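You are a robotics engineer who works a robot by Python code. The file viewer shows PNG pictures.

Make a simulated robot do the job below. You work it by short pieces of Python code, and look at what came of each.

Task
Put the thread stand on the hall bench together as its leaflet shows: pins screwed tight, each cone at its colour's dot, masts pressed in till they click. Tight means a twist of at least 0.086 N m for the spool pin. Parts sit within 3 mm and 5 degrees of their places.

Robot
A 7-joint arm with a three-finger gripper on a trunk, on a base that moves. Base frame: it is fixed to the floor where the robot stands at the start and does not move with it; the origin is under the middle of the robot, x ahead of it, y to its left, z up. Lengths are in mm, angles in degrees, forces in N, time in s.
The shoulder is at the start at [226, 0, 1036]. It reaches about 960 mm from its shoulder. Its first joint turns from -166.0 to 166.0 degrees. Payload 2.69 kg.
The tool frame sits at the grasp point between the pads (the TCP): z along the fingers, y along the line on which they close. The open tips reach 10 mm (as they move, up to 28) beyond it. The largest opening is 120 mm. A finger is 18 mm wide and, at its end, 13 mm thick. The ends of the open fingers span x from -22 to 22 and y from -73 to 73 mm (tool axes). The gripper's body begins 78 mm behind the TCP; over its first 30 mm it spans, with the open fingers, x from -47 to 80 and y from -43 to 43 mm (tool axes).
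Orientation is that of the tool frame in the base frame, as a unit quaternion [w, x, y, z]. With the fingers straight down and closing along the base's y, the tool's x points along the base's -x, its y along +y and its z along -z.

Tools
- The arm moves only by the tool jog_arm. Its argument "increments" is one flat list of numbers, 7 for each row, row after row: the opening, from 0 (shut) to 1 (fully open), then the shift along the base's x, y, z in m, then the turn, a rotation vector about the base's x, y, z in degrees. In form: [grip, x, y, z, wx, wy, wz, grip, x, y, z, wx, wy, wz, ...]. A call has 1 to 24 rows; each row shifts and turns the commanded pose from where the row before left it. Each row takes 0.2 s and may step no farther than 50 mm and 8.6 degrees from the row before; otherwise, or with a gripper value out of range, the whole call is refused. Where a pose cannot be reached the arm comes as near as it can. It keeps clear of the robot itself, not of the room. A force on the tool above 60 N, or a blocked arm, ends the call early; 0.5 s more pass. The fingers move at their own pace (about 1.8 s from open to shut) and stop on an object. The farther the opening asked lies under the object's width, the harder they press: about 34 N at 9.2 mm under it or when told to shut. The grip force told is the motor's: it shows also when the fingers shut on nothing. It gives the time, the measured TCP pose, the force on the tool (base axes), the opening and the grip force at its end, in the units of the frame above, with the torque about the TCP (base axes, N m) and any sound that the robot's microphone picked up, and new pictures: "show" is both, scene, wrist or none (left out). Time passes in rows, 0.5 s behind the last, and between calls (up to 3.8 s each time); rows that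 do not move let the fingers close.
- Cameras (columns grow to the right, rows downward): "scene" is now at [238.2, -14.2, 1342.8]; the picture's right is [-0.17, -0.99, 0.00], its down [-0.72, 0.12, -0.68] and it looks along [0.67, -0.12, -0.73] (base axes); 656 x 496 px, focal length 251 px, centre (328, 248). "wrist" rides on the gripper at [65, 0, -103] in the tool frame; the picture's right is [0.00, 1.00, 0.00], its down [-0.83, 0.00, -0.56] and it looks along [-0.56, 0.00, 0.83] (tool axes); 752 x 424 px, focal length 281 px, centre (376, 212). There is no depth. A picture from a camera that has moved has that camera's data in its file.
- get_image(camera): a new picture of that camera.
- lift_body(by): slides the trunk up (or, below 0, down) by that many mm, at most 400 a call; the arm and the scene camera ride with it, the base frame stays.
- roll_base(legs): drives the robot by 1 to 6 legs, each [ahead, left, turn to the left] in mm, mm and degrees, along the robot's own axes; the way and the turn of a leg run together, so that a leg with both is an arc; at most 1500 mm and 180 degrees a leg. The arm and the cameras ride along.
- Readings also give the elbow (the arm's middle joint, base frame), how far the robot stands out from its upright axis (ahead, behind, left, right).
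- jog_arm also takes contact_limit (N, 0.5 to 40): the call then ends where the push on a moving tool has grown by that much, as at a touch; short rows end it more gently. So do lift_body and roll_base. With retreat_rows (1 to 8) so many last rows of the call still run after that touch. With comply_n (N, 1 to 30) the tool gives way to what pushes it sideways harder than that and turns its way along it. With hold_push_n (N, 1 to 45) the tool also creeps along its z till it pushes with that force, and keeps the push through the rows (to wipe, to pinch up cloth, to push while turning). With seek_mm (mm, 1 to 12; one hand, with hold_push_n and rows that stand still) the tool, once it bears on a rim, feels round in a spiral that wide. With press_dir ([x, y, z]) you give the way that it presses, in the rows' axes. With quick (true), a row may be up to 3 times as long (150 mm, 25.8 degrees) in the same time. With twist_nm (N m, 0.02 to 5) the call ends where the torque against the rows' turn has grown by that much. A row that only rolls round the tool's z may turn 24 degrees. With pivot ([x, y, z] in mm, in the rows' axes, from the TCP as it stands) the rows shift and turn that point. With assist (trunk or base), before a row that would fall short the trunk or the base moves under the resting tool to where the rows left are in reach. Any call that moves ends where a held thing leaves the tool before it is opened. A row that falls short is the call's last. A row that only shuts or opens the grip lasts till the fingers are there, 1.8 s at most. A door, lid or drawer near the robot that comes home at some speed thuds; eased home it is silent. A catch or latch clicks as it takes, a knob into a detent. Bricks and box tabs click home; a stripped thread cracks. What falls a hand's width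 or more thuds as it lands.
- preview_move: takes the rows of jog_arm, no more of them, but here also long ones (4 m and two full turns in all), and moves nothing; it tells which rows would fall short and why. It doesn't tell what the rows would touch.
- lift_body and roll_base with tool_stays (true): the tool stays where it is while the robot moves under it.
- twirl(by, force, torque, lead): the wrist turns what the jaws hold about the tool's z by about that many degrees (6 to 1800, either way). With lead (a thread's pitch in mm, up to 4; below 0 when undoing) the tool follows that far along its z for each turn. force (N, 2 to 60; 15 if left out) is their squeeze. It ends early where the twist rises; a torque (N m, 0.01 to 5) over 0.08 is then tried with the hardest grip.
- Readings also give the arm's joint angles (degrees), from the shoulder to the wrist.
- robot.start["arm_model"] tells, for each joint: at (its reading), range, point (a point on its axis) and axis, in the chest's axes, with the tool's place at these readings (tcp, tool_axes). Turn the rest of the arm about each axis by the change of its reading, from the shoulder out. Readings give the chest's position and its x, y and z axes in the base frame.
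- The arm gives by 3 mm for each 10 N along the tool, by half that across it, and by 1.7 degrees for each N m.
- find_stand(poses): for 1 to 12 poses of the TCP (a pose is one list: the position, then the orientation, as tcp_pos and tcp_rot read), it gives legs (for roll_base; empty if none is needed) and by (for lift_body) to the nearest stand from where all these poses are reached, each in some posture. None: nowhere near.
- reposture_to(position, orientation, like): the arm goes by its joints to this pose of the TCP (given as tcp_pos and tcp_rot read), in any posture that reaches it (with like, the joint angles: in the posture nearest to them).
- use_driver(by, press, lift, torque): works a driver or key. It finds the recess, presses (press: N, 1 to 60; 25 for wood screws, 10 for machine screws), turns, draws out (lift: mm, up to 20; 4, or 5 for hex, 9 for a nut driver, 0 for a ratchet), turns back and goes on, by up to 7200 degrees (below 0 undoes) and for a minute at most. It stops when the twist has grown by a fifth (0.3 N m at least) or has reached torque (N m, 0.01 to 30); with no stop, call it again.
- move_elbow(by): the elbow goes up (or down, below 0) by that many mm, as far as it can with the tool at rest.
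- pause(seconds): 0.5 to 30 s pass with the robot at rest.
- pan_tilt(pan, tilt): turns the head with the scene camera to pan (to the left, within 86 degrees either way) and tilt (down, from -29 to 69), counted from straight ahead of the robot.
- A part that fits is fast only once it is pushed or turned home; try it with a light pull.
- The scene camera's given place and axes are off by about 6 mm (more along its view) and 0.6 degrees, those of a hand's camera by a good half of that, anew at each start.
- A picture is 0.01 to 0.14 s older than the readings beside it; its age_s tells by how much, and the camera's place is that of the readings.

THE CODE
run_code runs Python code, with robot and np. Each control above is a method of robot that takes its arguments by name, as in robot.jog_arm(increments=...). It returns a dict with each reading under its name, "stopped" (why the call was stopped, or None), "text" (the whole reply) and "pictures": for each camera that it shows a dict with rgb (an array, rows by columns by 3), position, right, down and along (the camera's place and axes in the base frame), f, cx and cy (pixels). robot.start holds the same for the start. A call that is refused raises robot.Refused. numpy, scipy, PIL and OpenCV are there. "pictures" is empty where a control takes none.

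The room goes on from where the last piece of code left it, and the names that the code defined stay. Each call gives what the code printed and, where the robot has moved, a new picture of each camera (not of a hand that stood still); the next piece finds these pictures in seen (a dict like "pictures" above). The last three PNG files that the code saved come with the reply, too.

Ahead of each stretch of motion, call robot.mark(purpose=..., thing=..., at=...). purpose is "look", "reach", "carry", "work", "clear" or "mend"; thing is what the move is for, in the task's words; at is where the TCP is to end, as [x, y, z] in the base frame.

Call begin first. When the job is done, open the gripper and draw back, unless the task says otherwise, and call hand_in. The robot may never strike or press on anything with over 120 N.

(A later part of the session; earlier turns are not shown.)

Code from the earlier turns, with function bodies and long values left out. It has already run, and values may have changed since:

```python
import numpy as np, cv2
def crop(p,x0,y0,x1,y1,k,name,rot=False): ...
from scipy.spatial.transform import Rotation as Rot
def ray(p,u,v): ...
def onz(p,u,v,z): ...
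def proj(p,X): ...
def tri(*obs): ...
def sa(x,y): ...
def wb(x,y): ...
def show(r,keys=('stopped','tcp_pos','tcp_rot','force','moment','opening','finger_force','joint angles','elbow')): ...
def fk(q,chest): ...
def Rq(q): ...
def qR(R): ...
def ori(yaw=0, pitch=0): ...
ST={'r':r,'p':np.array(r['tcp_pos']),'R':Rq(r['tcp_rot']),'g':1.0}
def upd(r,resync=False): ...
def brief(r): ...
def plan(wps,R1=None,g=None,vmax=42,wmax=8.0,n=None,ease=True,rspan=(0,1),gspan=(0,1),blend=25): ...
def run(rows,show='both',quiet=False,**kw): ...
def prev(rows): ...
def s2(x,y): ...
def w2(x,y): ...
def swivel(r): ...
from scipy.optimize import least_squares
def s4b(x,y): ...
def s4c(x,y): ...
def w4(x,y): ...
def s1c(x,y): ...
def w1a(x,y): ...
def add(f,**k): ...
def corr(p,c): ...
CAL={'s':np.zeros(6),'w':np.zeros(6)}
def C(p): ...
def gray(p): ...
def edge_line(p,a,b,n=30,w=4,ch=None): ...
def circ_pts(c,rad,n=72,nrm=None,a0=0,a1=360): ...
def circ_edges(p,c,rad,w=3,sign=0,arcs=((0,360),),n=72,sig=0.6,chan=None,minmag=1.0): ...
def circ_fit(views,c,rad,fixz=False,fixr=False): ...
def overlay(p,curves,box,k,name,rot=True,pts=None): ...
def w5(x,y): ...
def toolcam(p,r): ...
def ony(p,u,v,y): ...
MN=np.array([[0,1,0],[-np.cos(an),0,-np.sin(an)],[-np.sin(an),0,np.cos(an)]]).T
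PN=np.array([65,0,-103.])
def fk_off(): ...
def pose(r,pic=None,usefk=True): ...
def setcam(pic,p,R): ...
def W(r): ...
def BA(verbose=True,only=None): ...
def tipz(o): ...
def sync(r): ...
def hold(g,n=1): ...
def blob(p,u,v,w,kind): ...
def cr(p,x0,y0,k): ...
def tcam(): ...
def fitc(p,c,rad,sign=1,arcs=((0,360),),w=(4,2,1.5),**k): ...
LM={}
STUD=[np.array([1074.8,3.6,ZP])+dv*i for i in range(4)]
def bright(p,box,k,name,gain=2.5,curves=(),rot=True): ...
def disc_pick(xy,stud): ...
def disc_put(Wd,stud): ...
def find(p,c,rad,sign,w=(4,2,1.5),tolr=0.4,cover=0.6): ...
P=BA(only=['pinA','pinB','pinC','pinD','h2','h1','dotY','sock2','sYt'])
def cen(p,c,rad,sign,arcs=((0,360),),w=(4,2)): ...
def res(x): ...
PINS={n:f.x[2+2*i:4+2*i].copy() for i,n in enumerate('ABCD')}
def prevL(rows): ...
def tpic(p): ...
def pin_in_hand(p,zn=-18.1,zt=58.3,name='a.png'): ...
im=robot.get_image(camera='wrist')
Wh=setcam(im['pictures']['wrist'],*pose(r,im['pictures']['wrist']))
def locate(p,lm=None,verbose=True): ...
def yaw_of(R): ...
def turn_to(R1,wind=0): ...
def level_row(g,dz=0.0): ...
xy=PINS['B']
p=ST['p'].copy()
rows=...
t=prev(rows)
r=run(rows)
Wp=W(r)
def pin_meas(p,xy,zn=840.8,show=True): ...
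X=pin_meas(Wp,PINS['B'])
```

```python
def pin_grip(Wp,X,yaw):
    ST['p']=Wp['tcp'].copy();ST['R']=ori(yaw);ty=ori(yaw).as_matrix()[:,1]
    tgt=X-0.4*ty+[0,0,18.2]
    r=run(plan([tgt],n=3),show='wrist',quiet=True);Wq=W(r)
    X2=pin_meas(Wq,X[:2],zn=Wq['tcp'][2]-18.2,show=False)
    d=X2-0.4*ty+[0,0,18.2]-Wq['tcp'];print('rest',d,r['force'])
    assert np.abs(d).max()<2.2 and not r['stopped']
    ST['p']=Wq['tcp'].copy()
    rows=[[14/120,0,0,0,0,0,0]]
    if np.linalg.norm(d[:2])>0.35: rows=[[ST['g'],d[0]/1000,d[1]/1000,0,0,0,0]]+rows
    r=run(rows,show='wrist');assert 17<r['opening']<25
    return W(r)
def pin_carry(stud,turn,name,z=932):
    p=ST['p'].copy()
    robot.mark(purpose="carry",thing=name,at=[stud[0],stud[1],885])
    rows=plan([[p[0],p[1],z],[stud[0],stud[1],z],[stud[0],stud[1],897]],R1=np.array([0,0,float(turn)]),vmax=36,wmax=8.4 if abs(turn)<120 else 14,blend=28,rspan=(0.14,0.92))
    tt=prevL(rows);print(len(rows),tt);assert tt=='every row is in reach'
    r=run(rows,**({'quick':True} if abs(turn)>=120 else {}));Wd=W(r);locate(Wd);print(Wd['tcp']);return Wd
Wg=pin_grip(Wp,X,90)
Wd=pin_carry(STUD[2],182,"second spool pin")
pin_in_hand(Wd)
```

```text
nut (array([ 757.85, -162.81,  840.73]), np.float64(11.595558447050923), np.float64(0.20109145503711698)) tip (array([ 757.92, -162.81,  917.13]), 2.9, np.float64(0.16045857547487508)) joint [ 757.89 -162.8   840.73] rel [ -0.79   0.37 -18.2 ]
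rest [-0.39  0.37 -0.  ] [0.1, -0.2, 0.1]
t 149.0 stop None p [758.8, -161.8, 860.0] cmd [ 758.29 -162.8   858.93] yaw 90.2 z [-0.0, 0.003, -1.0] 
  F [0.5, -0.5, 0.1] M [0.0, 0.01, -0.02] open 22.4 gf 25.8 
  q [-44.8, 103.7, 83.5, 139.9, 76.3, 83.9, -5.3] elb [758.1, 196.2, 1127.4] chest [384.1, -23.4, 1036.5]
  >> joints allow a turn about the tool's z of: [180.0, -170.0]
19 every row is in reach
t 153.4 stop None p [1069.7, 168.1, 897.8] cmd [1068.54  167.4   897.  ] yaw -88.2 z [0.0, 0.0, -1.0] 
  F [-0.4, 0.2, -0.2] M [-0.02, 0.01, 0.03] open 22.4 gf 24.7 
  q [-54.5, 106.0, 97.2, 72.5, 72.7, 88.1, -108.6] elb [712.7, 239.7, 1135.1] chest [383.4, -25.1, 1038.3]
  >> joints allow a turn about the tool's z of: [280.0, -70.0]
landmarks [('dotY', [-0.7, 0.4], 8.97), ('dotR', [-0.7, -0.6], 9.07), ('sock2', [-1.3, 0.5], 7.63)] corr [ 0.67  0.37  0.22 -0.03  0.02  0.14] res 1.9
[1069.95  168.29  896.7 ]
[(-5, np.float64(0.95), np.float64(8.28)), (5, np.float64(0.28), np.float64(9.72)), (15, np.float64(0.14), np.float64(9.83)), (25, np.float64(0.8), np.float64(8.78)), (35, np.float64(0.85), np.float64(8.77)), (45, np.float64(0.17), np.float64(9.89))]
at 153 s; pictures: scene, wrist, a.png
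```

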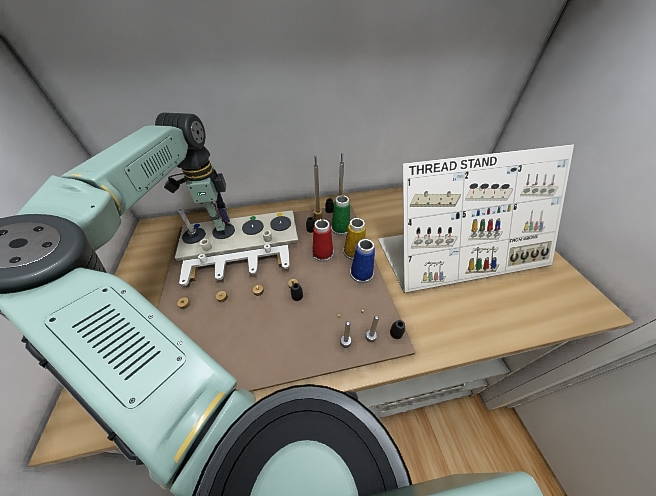

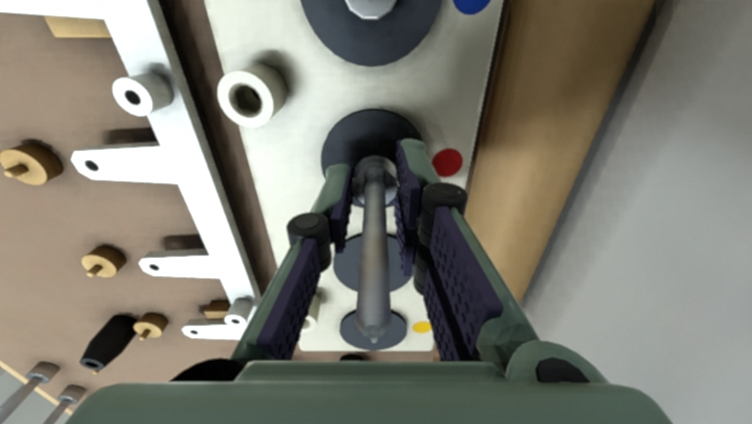

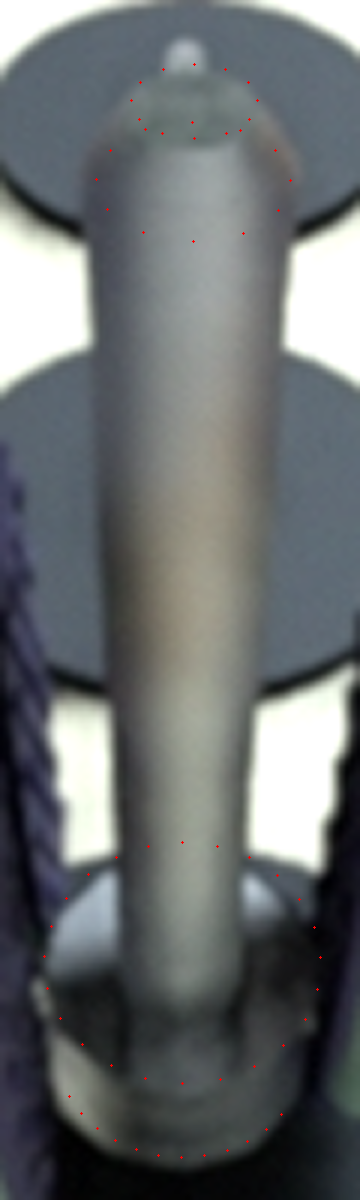

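```python
for n in('sock1','sock1o'):
    c_,r_,sg=LM[n];a=fitc(Wd,c_,r_,sign=sg,fixz=True,w=(5,3,1.5));print(n,a[0]-c_,a[1:3],len(a[3]))
overlay(Wd,[circ_pts(LM[n][0],LM[n][1],24) for n in LM]+[circ_pts(np.r_[q[:2],847.6],31.1,48) for q in STUD],(200,0,500,200),5,'a.png',rot=False)
```

```text
sock1 [ 0.02 -0.46  0.  ] (np.float64(7.082165828913783), np.float64(0.25669312339625644)) 72
sock1o [ 0.15 -0.26  0.  ] (np.float64(12.05998883036422), np.float64(0.1986221341121326)) 72
at 153 s; pictures: a.png
```

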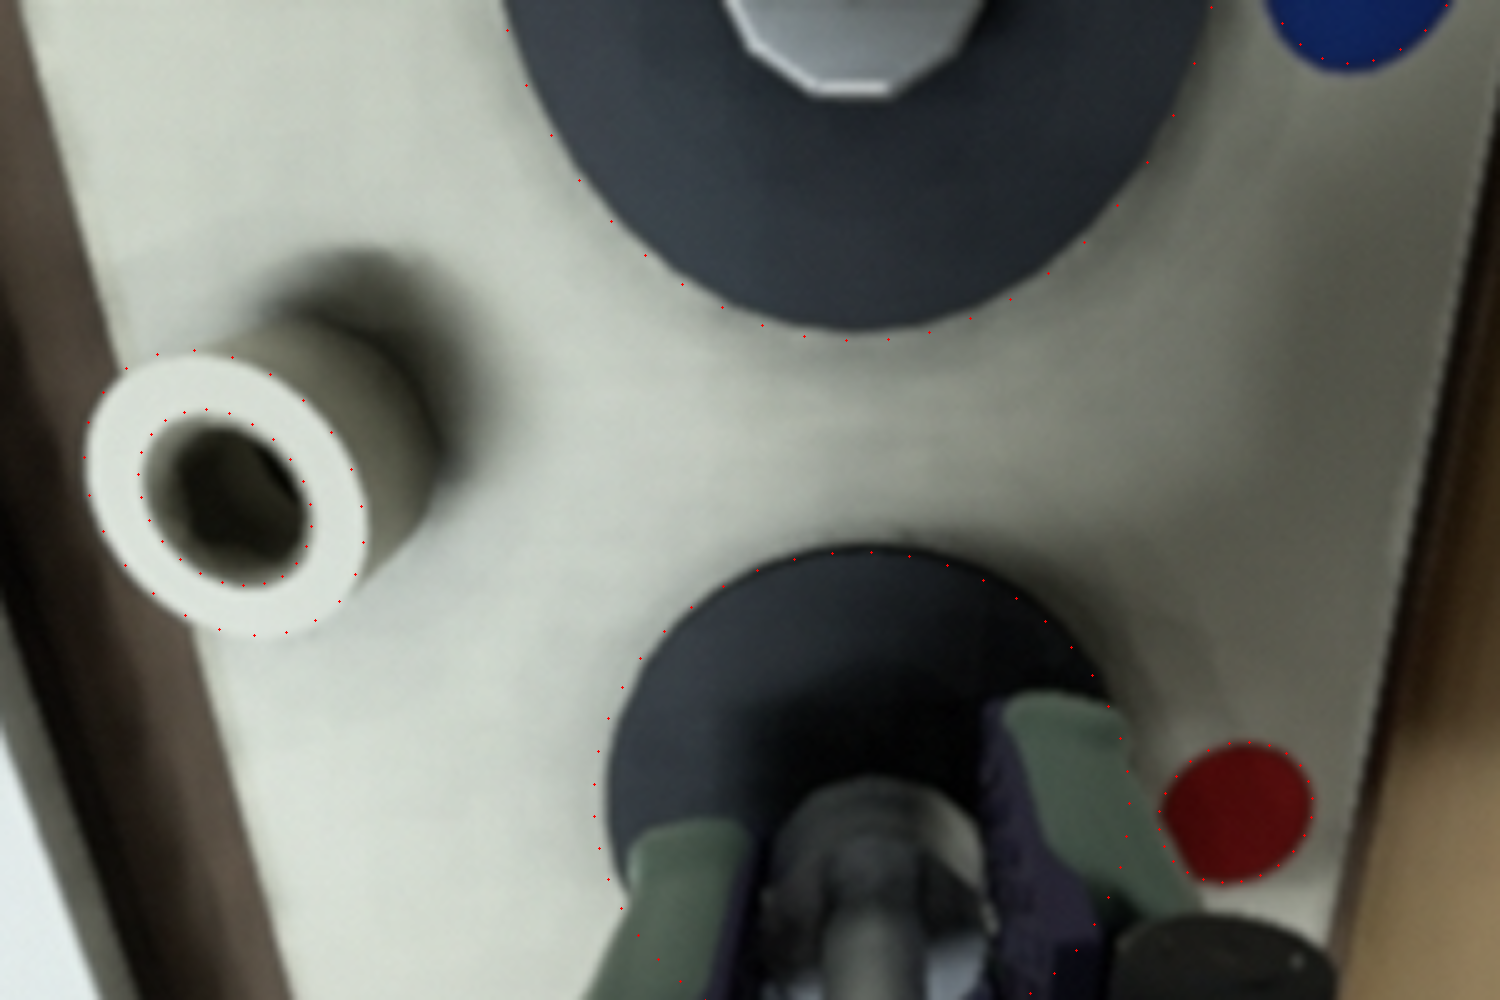

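```python
def pin_start(Wd,d,name,stud,nrows=11,step=23.8):
    ST['p']=Wd['tcp'].copy();g=ST['g']
    dz=(Wd['tcp'][2]-2-882)/5000
    rows=[[g,d[0]/1000,d[1]/1000,-0.002,0,0,0]]+[[g,0,0,-dz,0,0,0]]*5
    r=run(rows,contact_limit=3,show='wrist');We=W(r);locate(We);print('touch',We['tcp'],'axis off',stud[:2]-We['tcp'][:2])
    if np.abs(stud[:2]-We['tcp'][:2]).max()>1.3: return We
    robot.mark(purpose="work",thing=name,at=[stud[0],stud[1],880])
    r=run([[g,0,0,0,0,0,0]]+[[g,0,0,0,0,0,-step]]*nrows,hold_push_n=4,twist_nm=0.12)
    Wf=W(r);locate(Wf);print(Wf['tcp'],'sank',We['tcp'][2]-Wf['tcp'][2],'axis off',stud[:2]-Wf['tcp'][:2]);return Wf
def find(p,c,rad,sign,w=(5,2.5,1.5),tolr=0.35,cover=0.6):
    u=proj(C(p),circ_pts(c,rad,12))
    if (u<3).any() or (u[:,0]>749).any() or (u[:,1]>421).any(): return None
    try: cc,rr,e,E=fitc(p,c,rad,sign=sign,w=w,fixz=True)
    except Exception as ex_: return None
    if abs(rr-rad)>tolr or e>0.23 or len(E)<72*cover or np.linalg.norm(cc-c)>4: return None
    return cc,rr,e
Wf=pin_start(Wd,(-1.35,-1.3),"second spool pin",STUD[2])
bright(Wf,(300,110,470,350),4,'a.png',1.5)
```

```text
t 154.9 stop stopped in row 5: the force on the tool changed by as much as was asked; the commanded pose now lies on the row's line, as far along as the tool got p [1067.0, 165.4, 890.1] cmd [1067.   165.4  890.1] yaw -88.2 z [-0.001, -0.001, -1.0] 
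  F [-0.2, -0.2, 0.0] M [0.0, -0.01, 0.04] open 22.4 gf 25.6 
  q [-54.8, 105.5, 97.5, 73.4, 73.0, 87.5, -109.0] elb [713.8, 242.8, 1130.4] chest [383.3, -25.1, 1038.3]
  >> joints allow a turn about the tool's z of: [280.0, -70.0]
  >> stopped in row 5: the force on the tool changed by as much as was asked; the commanded pose now lies on the row's line, as far along as the tool got
landmarks [('dotR', [-1.6, -0.8], 9.04), ('sock1', [-1.0, -0.8], 7.11), ('sock1o', [-0.8, -0.8], 12.0)] corr [ 1.26  1.    0.67  0.01 -0.01  0.06] res 0.8
touch [1068.24  167.28  889.5 ] axis off [0.3  0.12]
t 158.2 stop None p [1069.2, 166.7, 882.2] cmd [1069.2  166.7  882.2] yaw 9.9 z [0.004, 0.0, -1.0] 
  F [4.0, 1.0, 1.6] M [0.0, -0.12, 0.01] open 22.4 gf 24.8 
  q [-55.0, 97.1, 87.1, 73.4, 84.2, 94.6, 151.3] elb [717.3, 247.6, 1083.3] chest [383.4, -25.0, 1038.2]
  >> joints allow a turn about the tool's z of: [20.0, -330.0]
landmarks [('dotY', [-1.0, 1.0], 9.29), ('dotG', [-0.5, 0.3], 9.1), ('dotR', [-0.2, -0.5], 8.73), ('sock1', [0.3, 0.3], 7.29), ('sock1o', [0.4, 0.1], 11.89)] corr [-0.26 -0.19  0.57 -0.04 -0.02  0.19] res 2.1
[1069.14  166.79  882.6 ] sank 6.899256850532993 axis off [-0.6   0.61]
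at 158 s; pictures: scene, wrist, a.png
```

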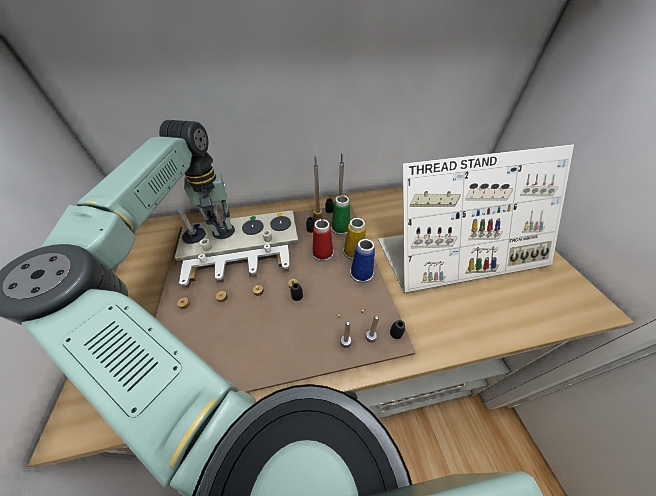

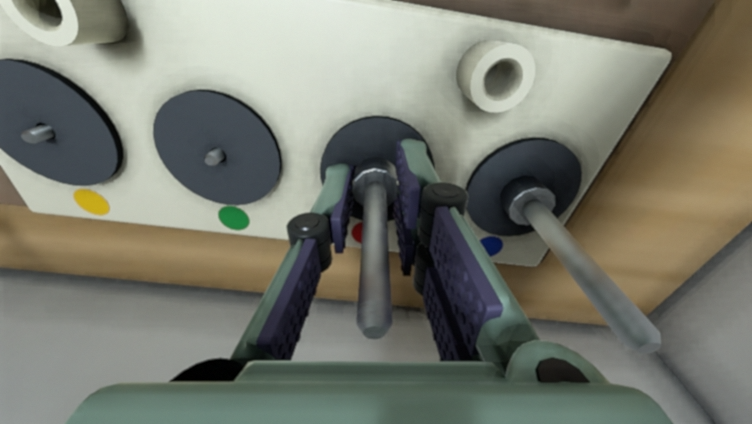

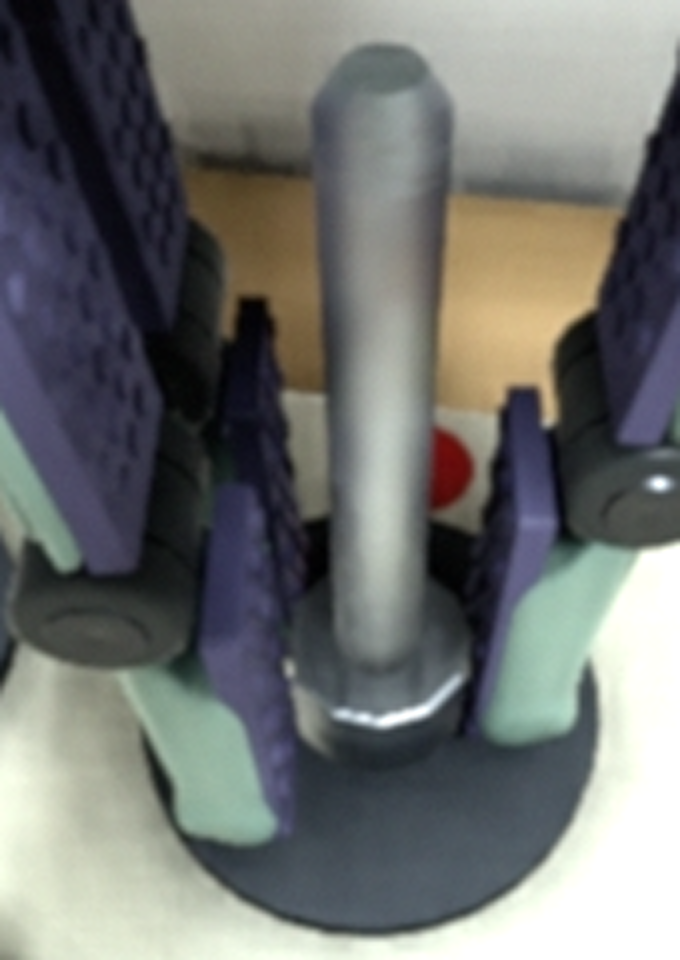

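```python
def pin_tight(r,stud):
    g=ST['g'];F=np.array(r['force']);d=np.clip(F[:2]*0.2,-1,1)*(np.abs(F[:2])>1.5)
    r=run([[g,d[0]/1000,d[1]/1000,0.0005,0,0,0]],show=None,quiet=True);print(r['force'])
    r=robot.twirl(by=1440,force=20,torque=0.125,lead=1.0);upd(r,True);brief(r);ST['g']=r['opening']/120
    im=robot.get_image(camera='wrist')['pictures']['wrist'];Wh=setcam(im,*pose(r,im));locate(Wh);print(Wh['tcp'])
    t=stud
    bright(Wh,(310,100,450,330),5,'a.png',1.3,[circ_pts([t[0],t[1],847.6],31.1,48),circ_pts([t[0],t[1],847.6],11.3,24),circ_pts([t[0],t[1],862.1],11.3,24),circ_pts([t[0],t[1],938.5],2.9,12)])
    return r,Wh
r=ST['r']
r,Wh=pin_tight(r,STUD[2])
```

```text
[2.7, 0.7, 1.5]
t 224.8 stop None p [1069.0, 167.8, 891.1] cmd [1069.   167.8  891.1] yaw 9.3 z [0.0, -0.004, -1.0] 
  F [0.4, 0.8, -0.3] M [-0.01, -0.01, -0.01] open 34.0 gf 0.0 
  q [-55.0, 98.5, 87.8, 72.8, 82.2, 94.5, 152.3] elb [716.2, 247.8, 1094.3] chest [383.4, -25.1, 1038.3]
  >> mean force: [0.09, -0.25, -0.07]
  >> fingers rolled: 900.0
  >> strokes: 6
landmarks [('dotY', [0.3, 0.8], 9.25), ('dotG', [0.4, 0.4], 9.11), ('sock1', [0.5, 0.6], 7.31), ('sock1o', [0.6, 0.4], 11.97)] corr [-0.52 -0.48  0.12 -0.03 -0.    0.01] res 0.7
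[1068.21  167.    890.74]
at 225 s; pictures: scene, wrist, a.png
```

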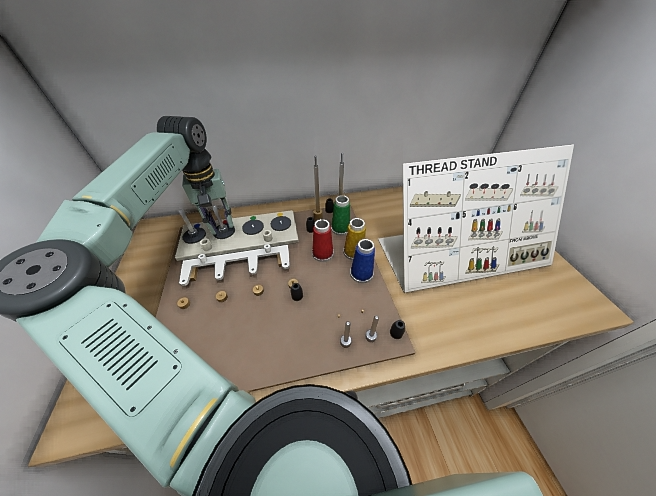

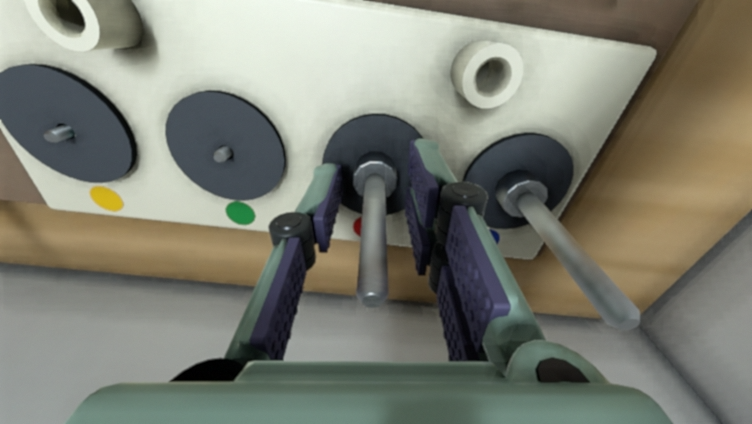

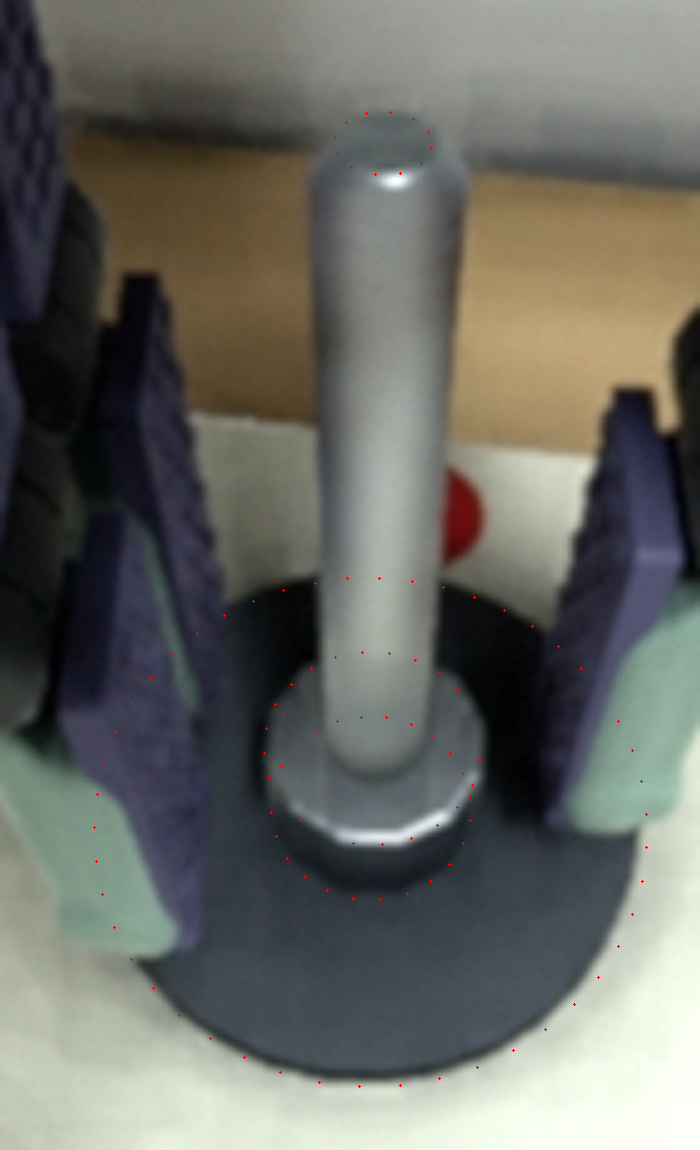

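```python
def pin_again(Wh,stud,by=720):
    ST['p']=Wh['tcp'].copy();ST['R']=Wh['R'];g=ST['g']
    r=run(plan([[stud[0],stud[1],881.3]],R1=ori(yaw_of(ST['R'])),n=2,ease=False),show=None,quiet=True);print(r['force'],r['tcp_pos'])
    r=robot.twirl(by=by,force=20,torque=0.125,lead=1.0);upd(r,True);brief(r);ST['g']=r['opening']/120
    im=robot.get_image(camera='wrist')['pictures']['wrist'];Wh=setcam(im,*pose(r,im));locate(Wh);print(Wh['tcp'])
    t=stud
    bright(Wh,(310,100,450,350),5,'a.png',1.3,[circ_pts([t[0],t[1],847.6],31.1,48),circ_pts([t[0],t[1],847.6],11.3,24),circ_pts([t[0],t[1],862.1],11.3,24),circ_pts([t[0],t[1],938.5],2.9,12)])
    return r,Wh
r,Wh=pin_again(Wh,STUD[2])
```

```text
[-0.1, -0.4, 0.0] [1067.8, 168.1, 881.0]
t 245.0 stop the twist at the wrist rose to the torque asked for p [1068.3, 167.1, 887.8] cmd [1068.3  167.1  887.8] yaw -146.8 z [0.003, 0.003, -1.0] 
  F [0.1, -0.3, -1.2] M [-0.04, 0.01, 0.03] open 33.7 gf 0.1 
  q [-54.8, 105.8, 98.1, 73.5, 72.8, 86.9, -50.6] elb [715.1, 239.8, 1131.0] chest [383.4, -25.1, 1038.3]
  >> mean force: [-0.17, -0.05, -0.22]
  >> fingers rolled: 32.0
  >> strokes: 2
  >> stopped: the twist at the wrist rose to the torque asked for
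landmarks [('dotY', [-0.5, 0.4], 9.25), ('dotG', [-0.6, -0.0], 9.22), ('dotR', [-0.6, -0.3], 9.15), ('sock1o', [-0.3, -0.2], 12.26)] corr [ 0.59  0.3   0.32 -0.02 -0.01  0.02] res 0.7
[1068.71  167.87  887.4 ]
at 245 s; pictures: scene, wrist, a.png
```

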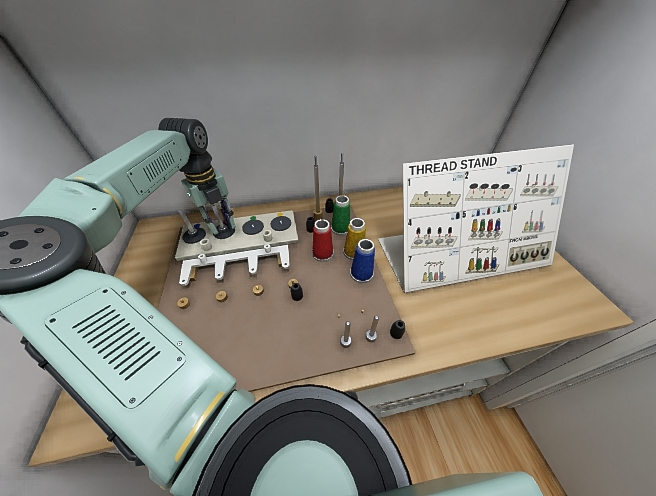

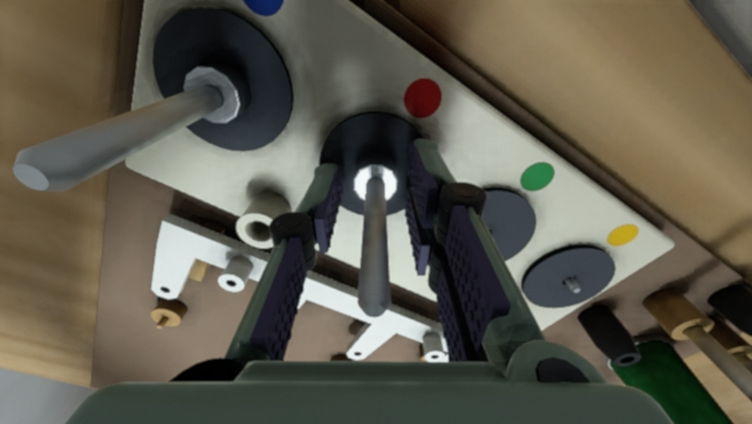

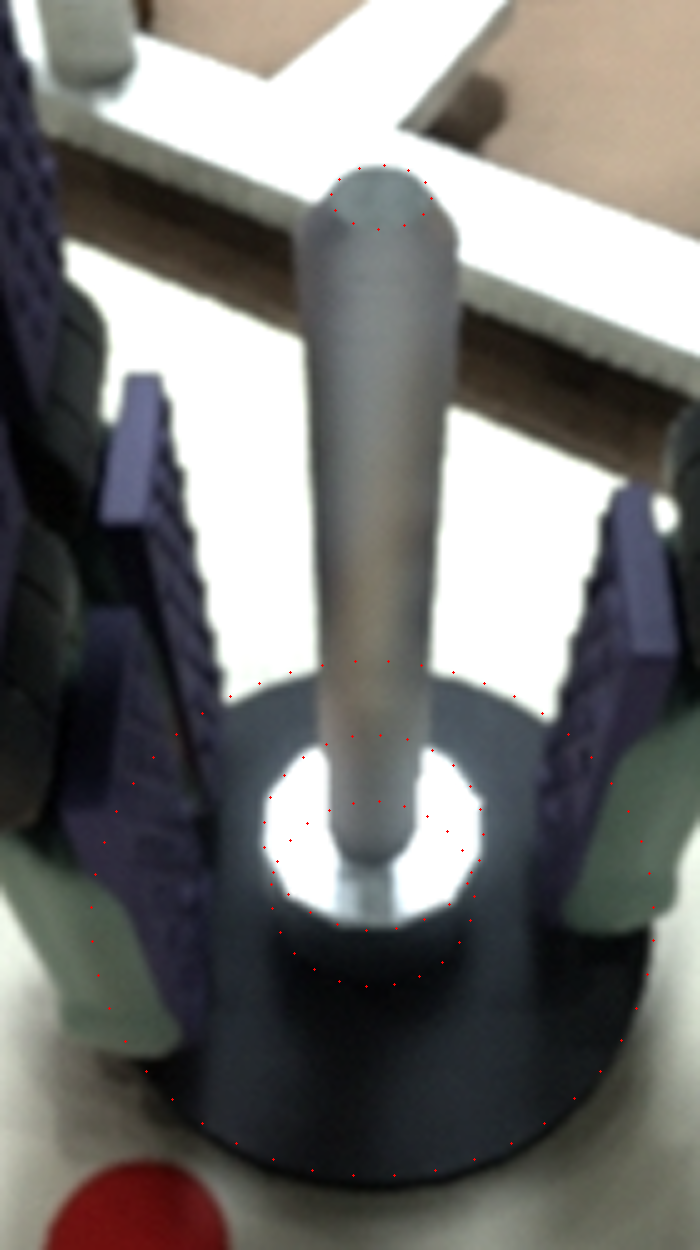

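```python
def pose(r,pic=None,usefk=True):
    Rs=[Rq(r['tcp_rot'])];w=[1.];ps=[np.array(r['tcp_pos'])];wp=[1.]
    pic=pic if pic is not None else r.get('pictures',{}).get('wrist')
    if usefk:
        o=FKO.copy();o[2]+=r['chest position'][2]-1037.3
        X,M,_,_=fk(r['joint angles'],o);ps.append(X);wp.append(1.8);Rs.append(Rot.from_matrix(M));w.append(1.5)
    if pic is not None:
        raw=pic.get('raw',pic)
        Rc=Rot.from_matrix(np.array([raw['right'],raw['down'],raw['along']]).T@MN.T);Rs.append(Rc);w.append(1.)
    R=Rot.concatenate(Rs).mean(w)
    if pic is not None: ps.append(raw['position']-R.apply(PN));wp.append(1.)
    return np.average(ps,0,wp),R
FKO=fk_off();print(FKO)
ST['p'],ST['R']=Wh['tcp'].copy(),Wh['R']
xy=PINS['C'];p=ST['p'].copy()
robot.mark(purpose="reach",thing="third spool pin",at=[xy[0],xy[1],859])
rows=plan([[p[0],p[1],1000],[xy[0],xy[1],1000]],R1=ori(180),g=36/120,vmax=45,wmax=8.3,blend=28,rspan=(0.15,0.9))
t=prev(rows);print(len(rows),t);assert t=='every row is in reach',t
r=run(rows);Wp=W(r);Sp=r['pictures']['scene'];print(Wp['tcp'])
a=fitc(Wp,np.r_[xy,840.8],11.3,sign=-1,fixz=True,w=(4,2),arcs=((250,470),));print(a[:3])
```

```text
[ 384.12  -23.51 1037.32]
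15 every row is in reach
t 249.0 stop None p [697.1, -111.8, 998.8] cmd [ 697.02 -111.71 1000.  ] yaw 179.8 z [0.0, 0.002, -1.0] 
  F [-0.1, 0.7, 0.6] M [-0.01, 0.01, -0.02] open 36.0 gf 0.2 
  q [-60.5, 112.2, 53.1, 141.8, 47.9, 92.8, -89.6] elb [669.8, 245.6, 1192.1] chest [383.4, -25.1, 1038.4]
  >> joints allow a turn about the tool's z of: [280.0, -40.0]
[ 696.62 -111.9   999.19]
(array([ 694.74, -111.44,  840.8 ]), np.float64(11.393516747062597), np.float64(0.08179958549893769))
at 249 s; pictures: scene, wrist
```

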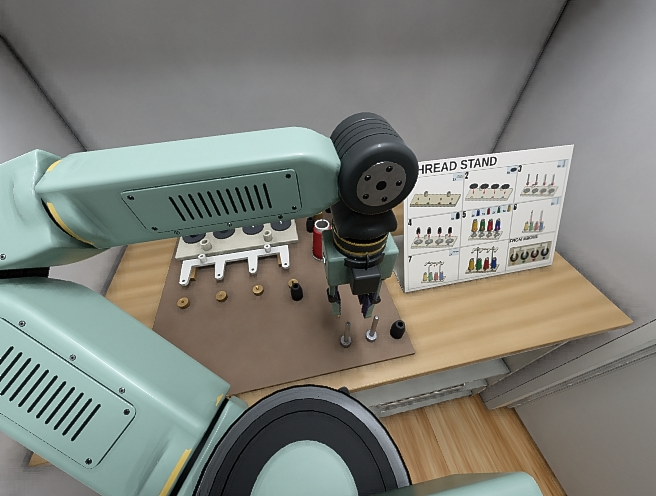

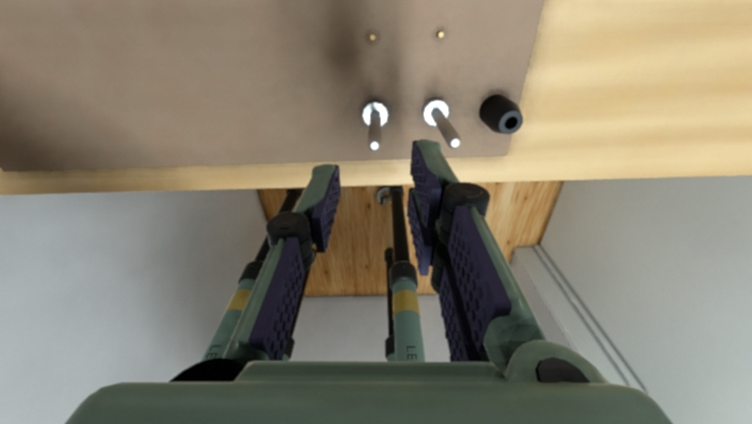

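```python
Wtop=Wp
r=robot.lift_body(by=-112);upd(r,True);brief(r)
im=robot.get_image(camera='wrist')['pictures']['wrist'];Wp=setcam(im,*pose(r,im));print(Wp['tcp'])
X=pin_meas(Wp,np.array([696,-111.6]))
```

```text
t 251.0 stop None p [695.5, -112.4, 888.4] cmd [ 695.5 -112.4  888.4] yaw 179.8 z [0.0, 0.002, -1.0] 
  F [0.2, 0.3, -0.8] M [-0.02, 0.0, -0.02] open 36.0 gf 0.1 
  q [-60.5, 112.4, 52.9, 141.6, 47.7, 92.8, -89.6] elb [668.9, 246.0, 1082.7] chest [384.2, -23.1, 926.4]
[ 696.26 -112.74  888.67]
nut (array([ 694.68, -111.45,  840.8 ]), np.float64(11.253685699163544), np.float64(0.10888681034309192)) tip (array([ 694.62, -111.54,  917.2 ]), 2.9, np.float64(0.19702679733793882)) joint [ 694.69 -111.5   840.86] rel [ -1.57   1.24 -47.81]
at 251 s; pictures: scene, wrist, a.png
```

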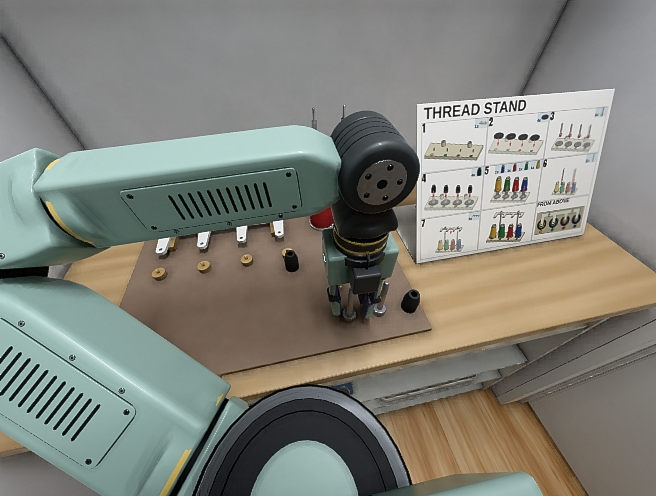

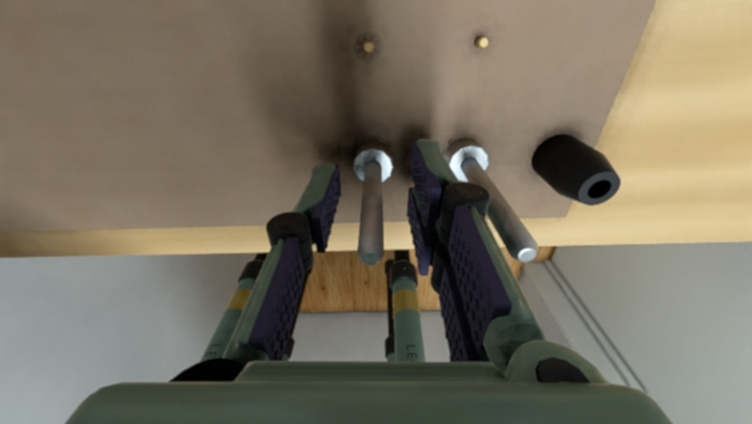

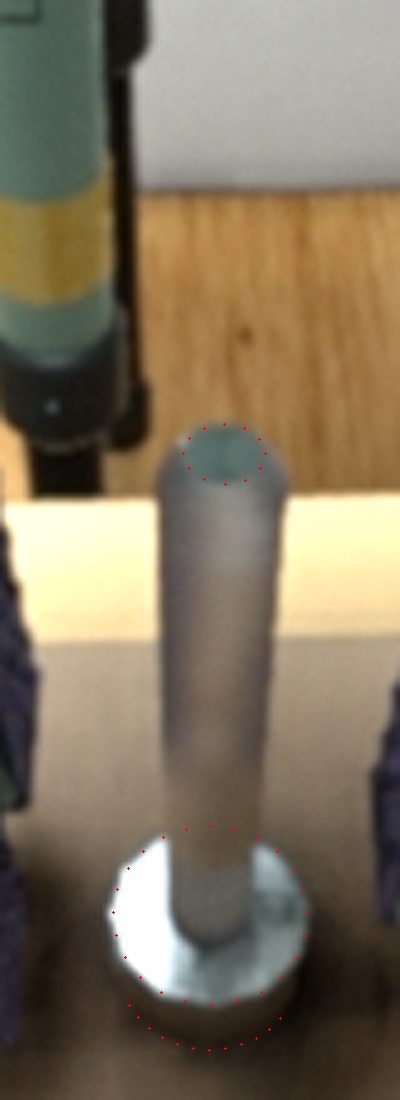

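```python
CAL['w'][:3]+=MN.T@np.array([0.85,0,0]);sh=np.array([-0.85,0,0])
STUD=[q+sh for q in STUD];LM={n:(c_+sh,r_,sg) for n,(c_,r_,sg) in LM.items()};P={n:v+sh for n,v in P.items()};PINS={n:v+sh[:2] for n,v in PINS.items()}
print(tcam()['position'])
X=pin_meas(Wp,np.array([695.5,-111.5]),show=False)
a=fitc(Wp,np.r_[PINS['D'],840.8],11.3,sign=-1,fixz=True,w=(4,2),arcs=((-20,130),));print('D',a[:3],PINS['D'])
Wg=pin_grip(Wp,X,180)
Wd=pin_carry(STUD[1],112,"third spool pin")
pin_in_hand(Wd)
```

```text
[  69.6     0.83 -102.16]
nut (array([ 695.54, -111.46,  840.8 ]), np.float64(11.24635875528962), np.float64(0.10725069287455816)) tip (array([ 695.47, -111.54,  917.2 ]), 2.9, np.float64(0.1843544204163967)) joint [ 695.55 -111.5   840.87] rel [ -0.71   1.24 -47.8 ]
D (array([ 698.56, -166.29,  840.8 ]), np.float64(10.143558150217274), np.float64(0.11935401706318477)) [ 698.18 -166.68]
nut (array([ 695.86, -111.42,  841.39]), np.float64(11.173251295953117), np.float64(0.15413213226093325)) tip (array([ 696.31, -111.65,  917.79]), 2.9, np.float64(0.07525990310155384)) joint [ 695.69 -111.54  841.01] rel [  0.2   -0.33 -18.58]
rest [ 0.2   0.07 -0.38] [0.2, 0.3, 0.7]
t 253.5 stop None p [695.3, -111.1, 859.3] cmd [ 695.49 -111.21  859.59] yaw 179.8 z [0.0, 0.002, -1.0] 
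  F [0.4, 0.5, -0.7] M [0.02, 0.03, -0.02] open 22.1 gf 24.1 
  q [-60.8, 111.3, 56.9, 144.9, 51.5, 89.8, -90.2] elb [668.5, 248.1, 1075.7] chest [384.2, -23.1, 926.4]
  >> mean force: [-0.21, 0.18, -0.03]
  >> joints allow a turn about the tool's z of: [280.0, -40.0]
19 every row is in reach
t 257.7 stop None p [1073.1, 86.5, 896.5] cmd [1070.82   85.5   897.  ] yaw -68.1 z [-0.004, -0.002, -1.0] 
  F [0.1, -0.4, -0.7] M [0.0, 0.04, 0.02] open 22.1 gf 24.4 
  q [-47.4, 113.2, 89.9, 69.1, 68.1, 98.2, -135.2] elb [735.0, 196.4, 1070.2] chest [384.2, -23.0, 926.6]
  >> joints allow a turn about the tool's z of: [310.0, -40.0]
landmarks [('dotR', [0.8, -0.4], 9.19), ('sock2o', [0.7, 0.1], 12.06)] corr [-0.71  0.28  0.22 -0.    0.01  0.13] res 0.3
[1071.98   86.48  896.93]
[(-5, np.float64(-0.48), np.float64(7.23)), (5, np.float64(0.47), np.float64(9.51)), (15, np.float64(0.97), np.float64(8.64)), (25, np.float64(0.93), np.float64(8.74)), (35, np.float64(0.39), np.float64(9.84)), (45, np.float64(0.41), np.float64(9.71))]
at 258 s; pictures: scene, wrist, a.png
```

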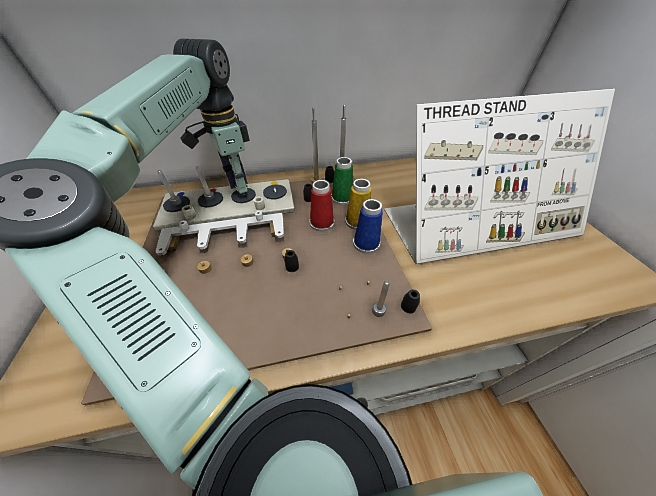

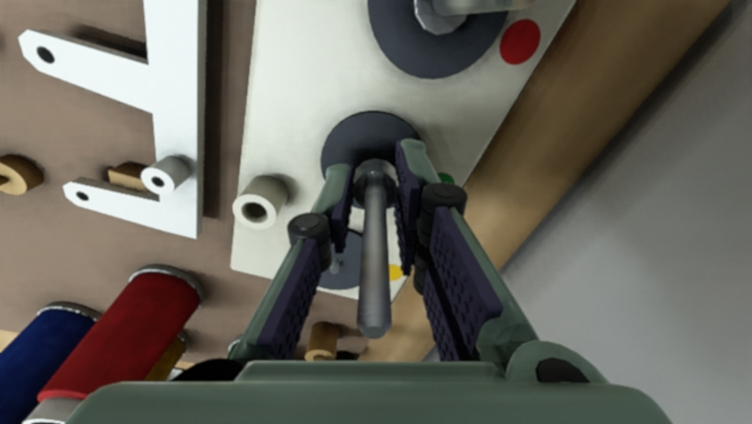

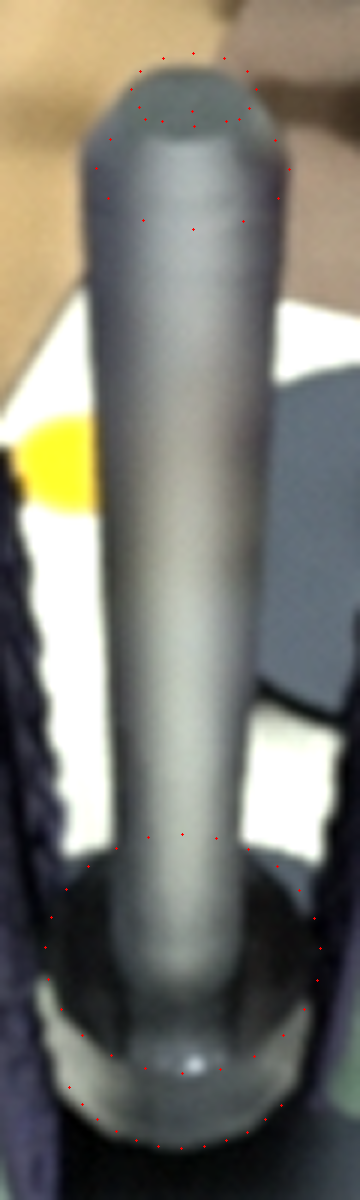

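```python
Wf=pin_start(Wd,(-1.3,-1.1),"third spool pin",STUD[1],nrows=13,step=22.6)
bright(Wf,(300,110,470,350),3,'a.png',1.5)
```

```text
t 259.6 stop stopped in row 6: the force on the tool changed by as much as was asked; the commanded pose now lies on the row's line, as far along as the tool got p [1071.2, 85.2, 883.4] cmd [1071.2   85.2  883.4] yaw -68.2 z [-0.002, -0.003, -1.0] 
  F [-0.6, 1.3, 0.6] M [0.01, 0.02, 0.0] open 22.1 gf 24.1 
  q [-48.0, 112.4, 90.3, 70.9, 68.5, 96.9, -135.9] elb [732.9, 203.0, 1063.5] chest [384.2, -23.0, 926.6]
  >> joints allow a turn about the tool's z of: [310.0, -40.0]
  >> stopped in row 6: the force on the tool changed by as much as was asked; the commanded pose now lies on the row's line, as far along as the tool got
landmarks [('dotY', [0.9, -0.7], 9.14), ('dotR', [1.1, -1.0], 9.22), ('sock2', [0.9, -0.4], 7.08), ('sock2o', [0.8, -0.2], 12.05)] corr [-0.93  0.8   0.29  0.01  0.03  0.16] res 1.0
touch [1070.43   85.1   883.99] axis off [0.39 0.4 ]
t 263.1 stop None p [1070.9, 84.0, 882.2] cmd [1070.9   84.   882.2] yaw -1.9 z [0.004, -0.008, -1.0] 
  F [3.9, 0.6, 5.1] M [-0.04, -0.15, 0.03] open 22.1 gf 24.1 
  q [-47.0, 101.6, 75.5, 71.4, 83.1, 106.9, 155.0] elb [749.0, 210.4, 1004.6] chest [384.1, -23.1, 926.6]
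  >> joints allow a turn about the tool's z of: [10.0, -330.0]
landmarks [('dotY', [0.6, -0.4], 9.23), ('dotR', [0.5, -0.7], 9.01), ('dotB', [0.5, -0.9], 9.06), ('sock1', [0.5, -0.4], 7.39), ('sock2o', [0.5, -0.1], 11.98)] corr [-0.49  0.24  0.12  0.06  0.    0.06] res 1.2
[1070.83   84.74  883.01] sank 0.9865500244171699 axis off [-0.01  0.76]
at 263 s; pictures: scene, wrist, a.png
```

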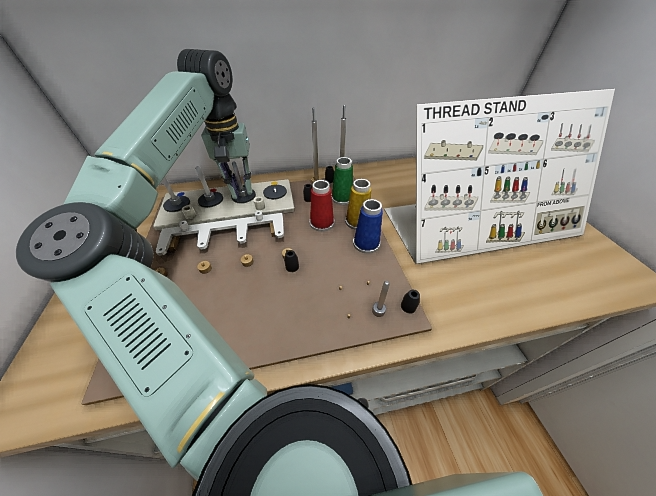

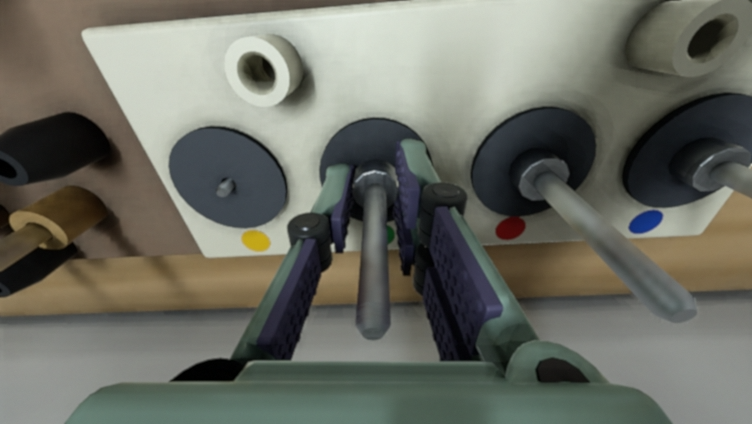

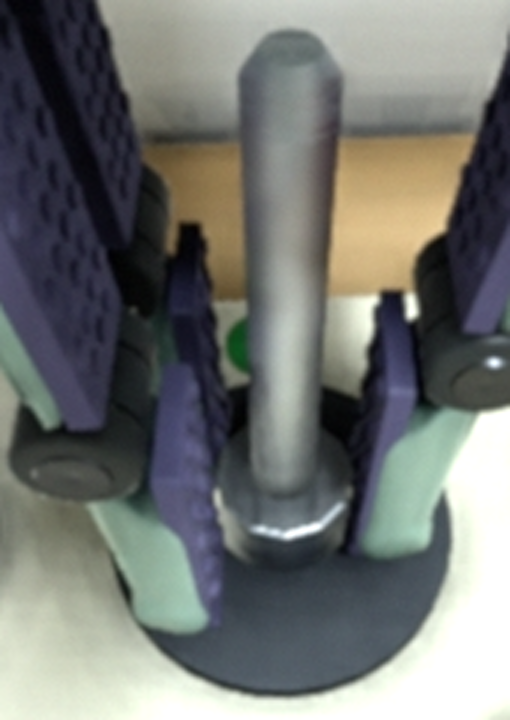

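```python
def stroke(stud,ztcp,n=13,step=23.7):
    go=31/120;gc=14/120
    r=run([[go,0,0,0,0,0,0]]+[[go,0,0,0,0,0,step]]*n,show='wrist',quiet=True);w=W(r);locate(w,verbose=False)
    d=np.r_[stud[:2],ztcp]-w['tcp'];lean=w['R'].as_matrix()[:2,2]
    print('back: J7',r['joint angles'][6],'off',d,'lean',lean*57.3,r['force'],r['stopped'])
    assert np.abs(d).max()<2.5 and not r['stopped']
    rows=[[gc,0,0,0,0,0,0]]
    if np.linalg.norm(d)>0.6: rows=[[go,*(d/1000),0,0,0]]+rows
    rows+=[[gc,0,0,-step/360/1000,0,0,-step]]*n
    r=run(rows,show='wrist',twist_nm=0.11,quiet=True);w=W(r);locate(w,verbose=False)
    print('turn: J7',r['joint angles'][6],w['tcp'],r['force'],r['moment'],r['opening'],r['stopped'])
    return r,w
r,w=stroke(STUD[1],883.0)
if not r['stopped']: r,w=stroke(STUD[1],882.2)
bright(w,(300,110,470,350),3,'a.png',1.5)
```

```text
back: J7 -149.2 off [0.58 0.45 1.53] lean [0.15 0.06] [-0.6, -0.3, -0.4] None
turn: J7 155.7 [1071.22   84.75  881.55] [-0.3, -2.9, -0.1] [0.01, -0.03, 0.01] 21.8 None
back: J7 -149.3 off [-0.41 -0.07  0.63] lean [-0.05 -0.03] [0.5, 1.1, -0.6] None
turn: J7 155.2 [1070.49   84.83  880.68] [-0.5, -0.3, -0.6] [-0.01, -0.04, 0.0] 21.9 None
at 278 s; pictures: scene, wrist, a.png
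```

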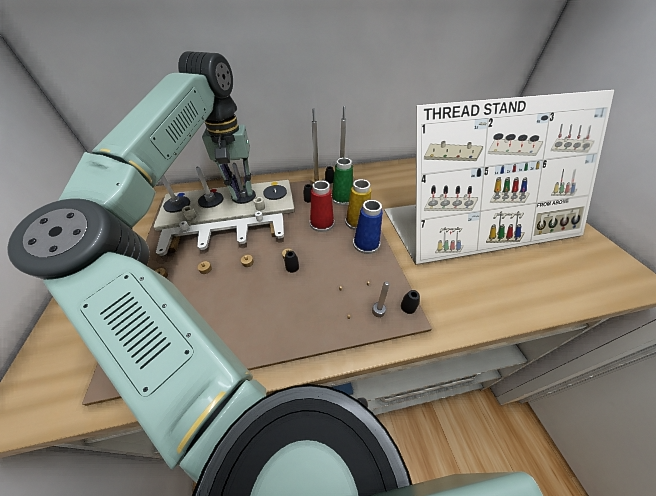

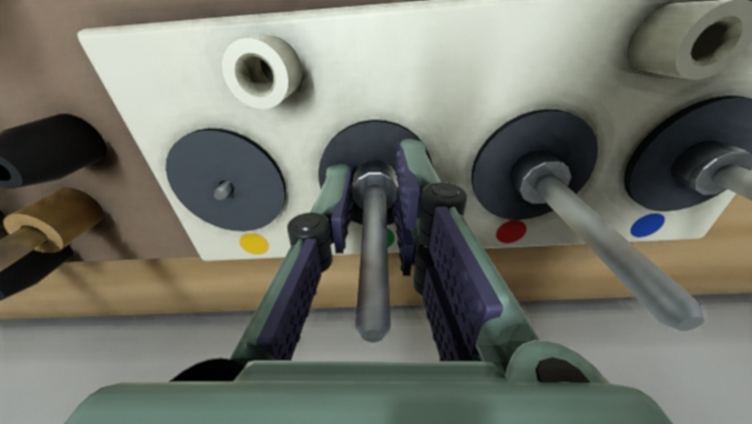

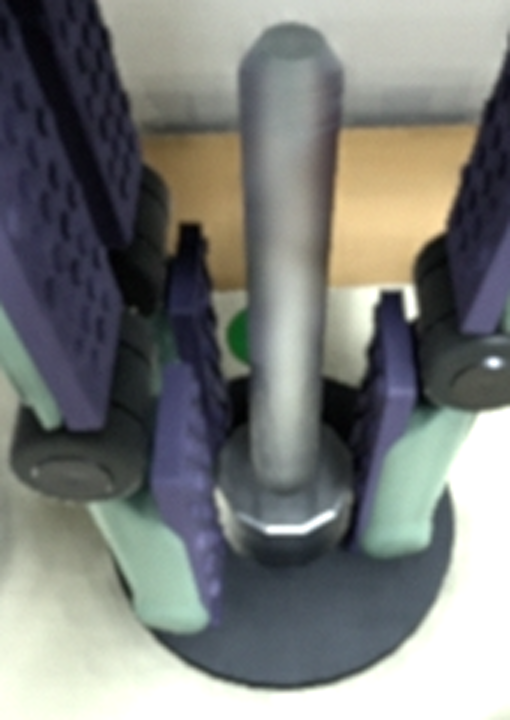

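```python
def pin_finish(stud,by=600):
    r=robot.twirl(by=by,force=20,torque=0.125,lead=1.0);upd(r,True);brief(r);ST['g']=r['opening']/120
    im=robot.get_image(camera='wrist')['pictures']['wrist'];Wh=setcam(im,*pose(r,im));locate(Wh);print(Wh['tcp'])
    t=stud
    bright(Wh,(310,100,450,350),4,'a.png',1.3,[circ_pts([t[0],t[1],847.6],31.1,48),circ_pts([t[0],t[1],847.6],11.3,24),circ_pts([t[0],t[1],862.1],11.3,24),circ_pts([t[0],t[1],938.5],2.9,12)])
    return r,Wh
r,Wh=pin_finish(STUD[1])
```

```text
t 306.1 stop the twist at the wrist rose to the torque asked for p [1070.8, 84.6, 878.8] cmd [1070.8   84.6  878.8] yaw 178.6 z [0.0, 0.004, -1.0] 
  F [0.2, -0.6, 0.5] M [-0.04, -0.01, 0.01] open 33.5 gf 0.1 
  q [-48.2, 110.9, 88.9, 71.6, 70.5, 97.5, -23.5] elb [732.5, 207.0, 1060.5] chest [384.5, -22.9, 928.4]
  >> mean force: [-0.07, -0.05, 0.02]
  >> fingers rolled: 173.0
  >> strokes: 4
  >> stopped: the twist at the wrist rose to the torque asked for
landmarks [('dotG', [0.3, -1.1], 9.28), ('dotR', [0.5, -0.9], 9.22), ('dotB', [0.6, -0.9], 9.22), ('sock1o', [0.2, -0.4], 12.14)] corr [-0.37  0.96 -0.21  0.01 -0.03  0.1 ] res 0.7
[1070.7    85.68  879.8 ]
at 306 s; pictures: scene, wrist, a.png
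```

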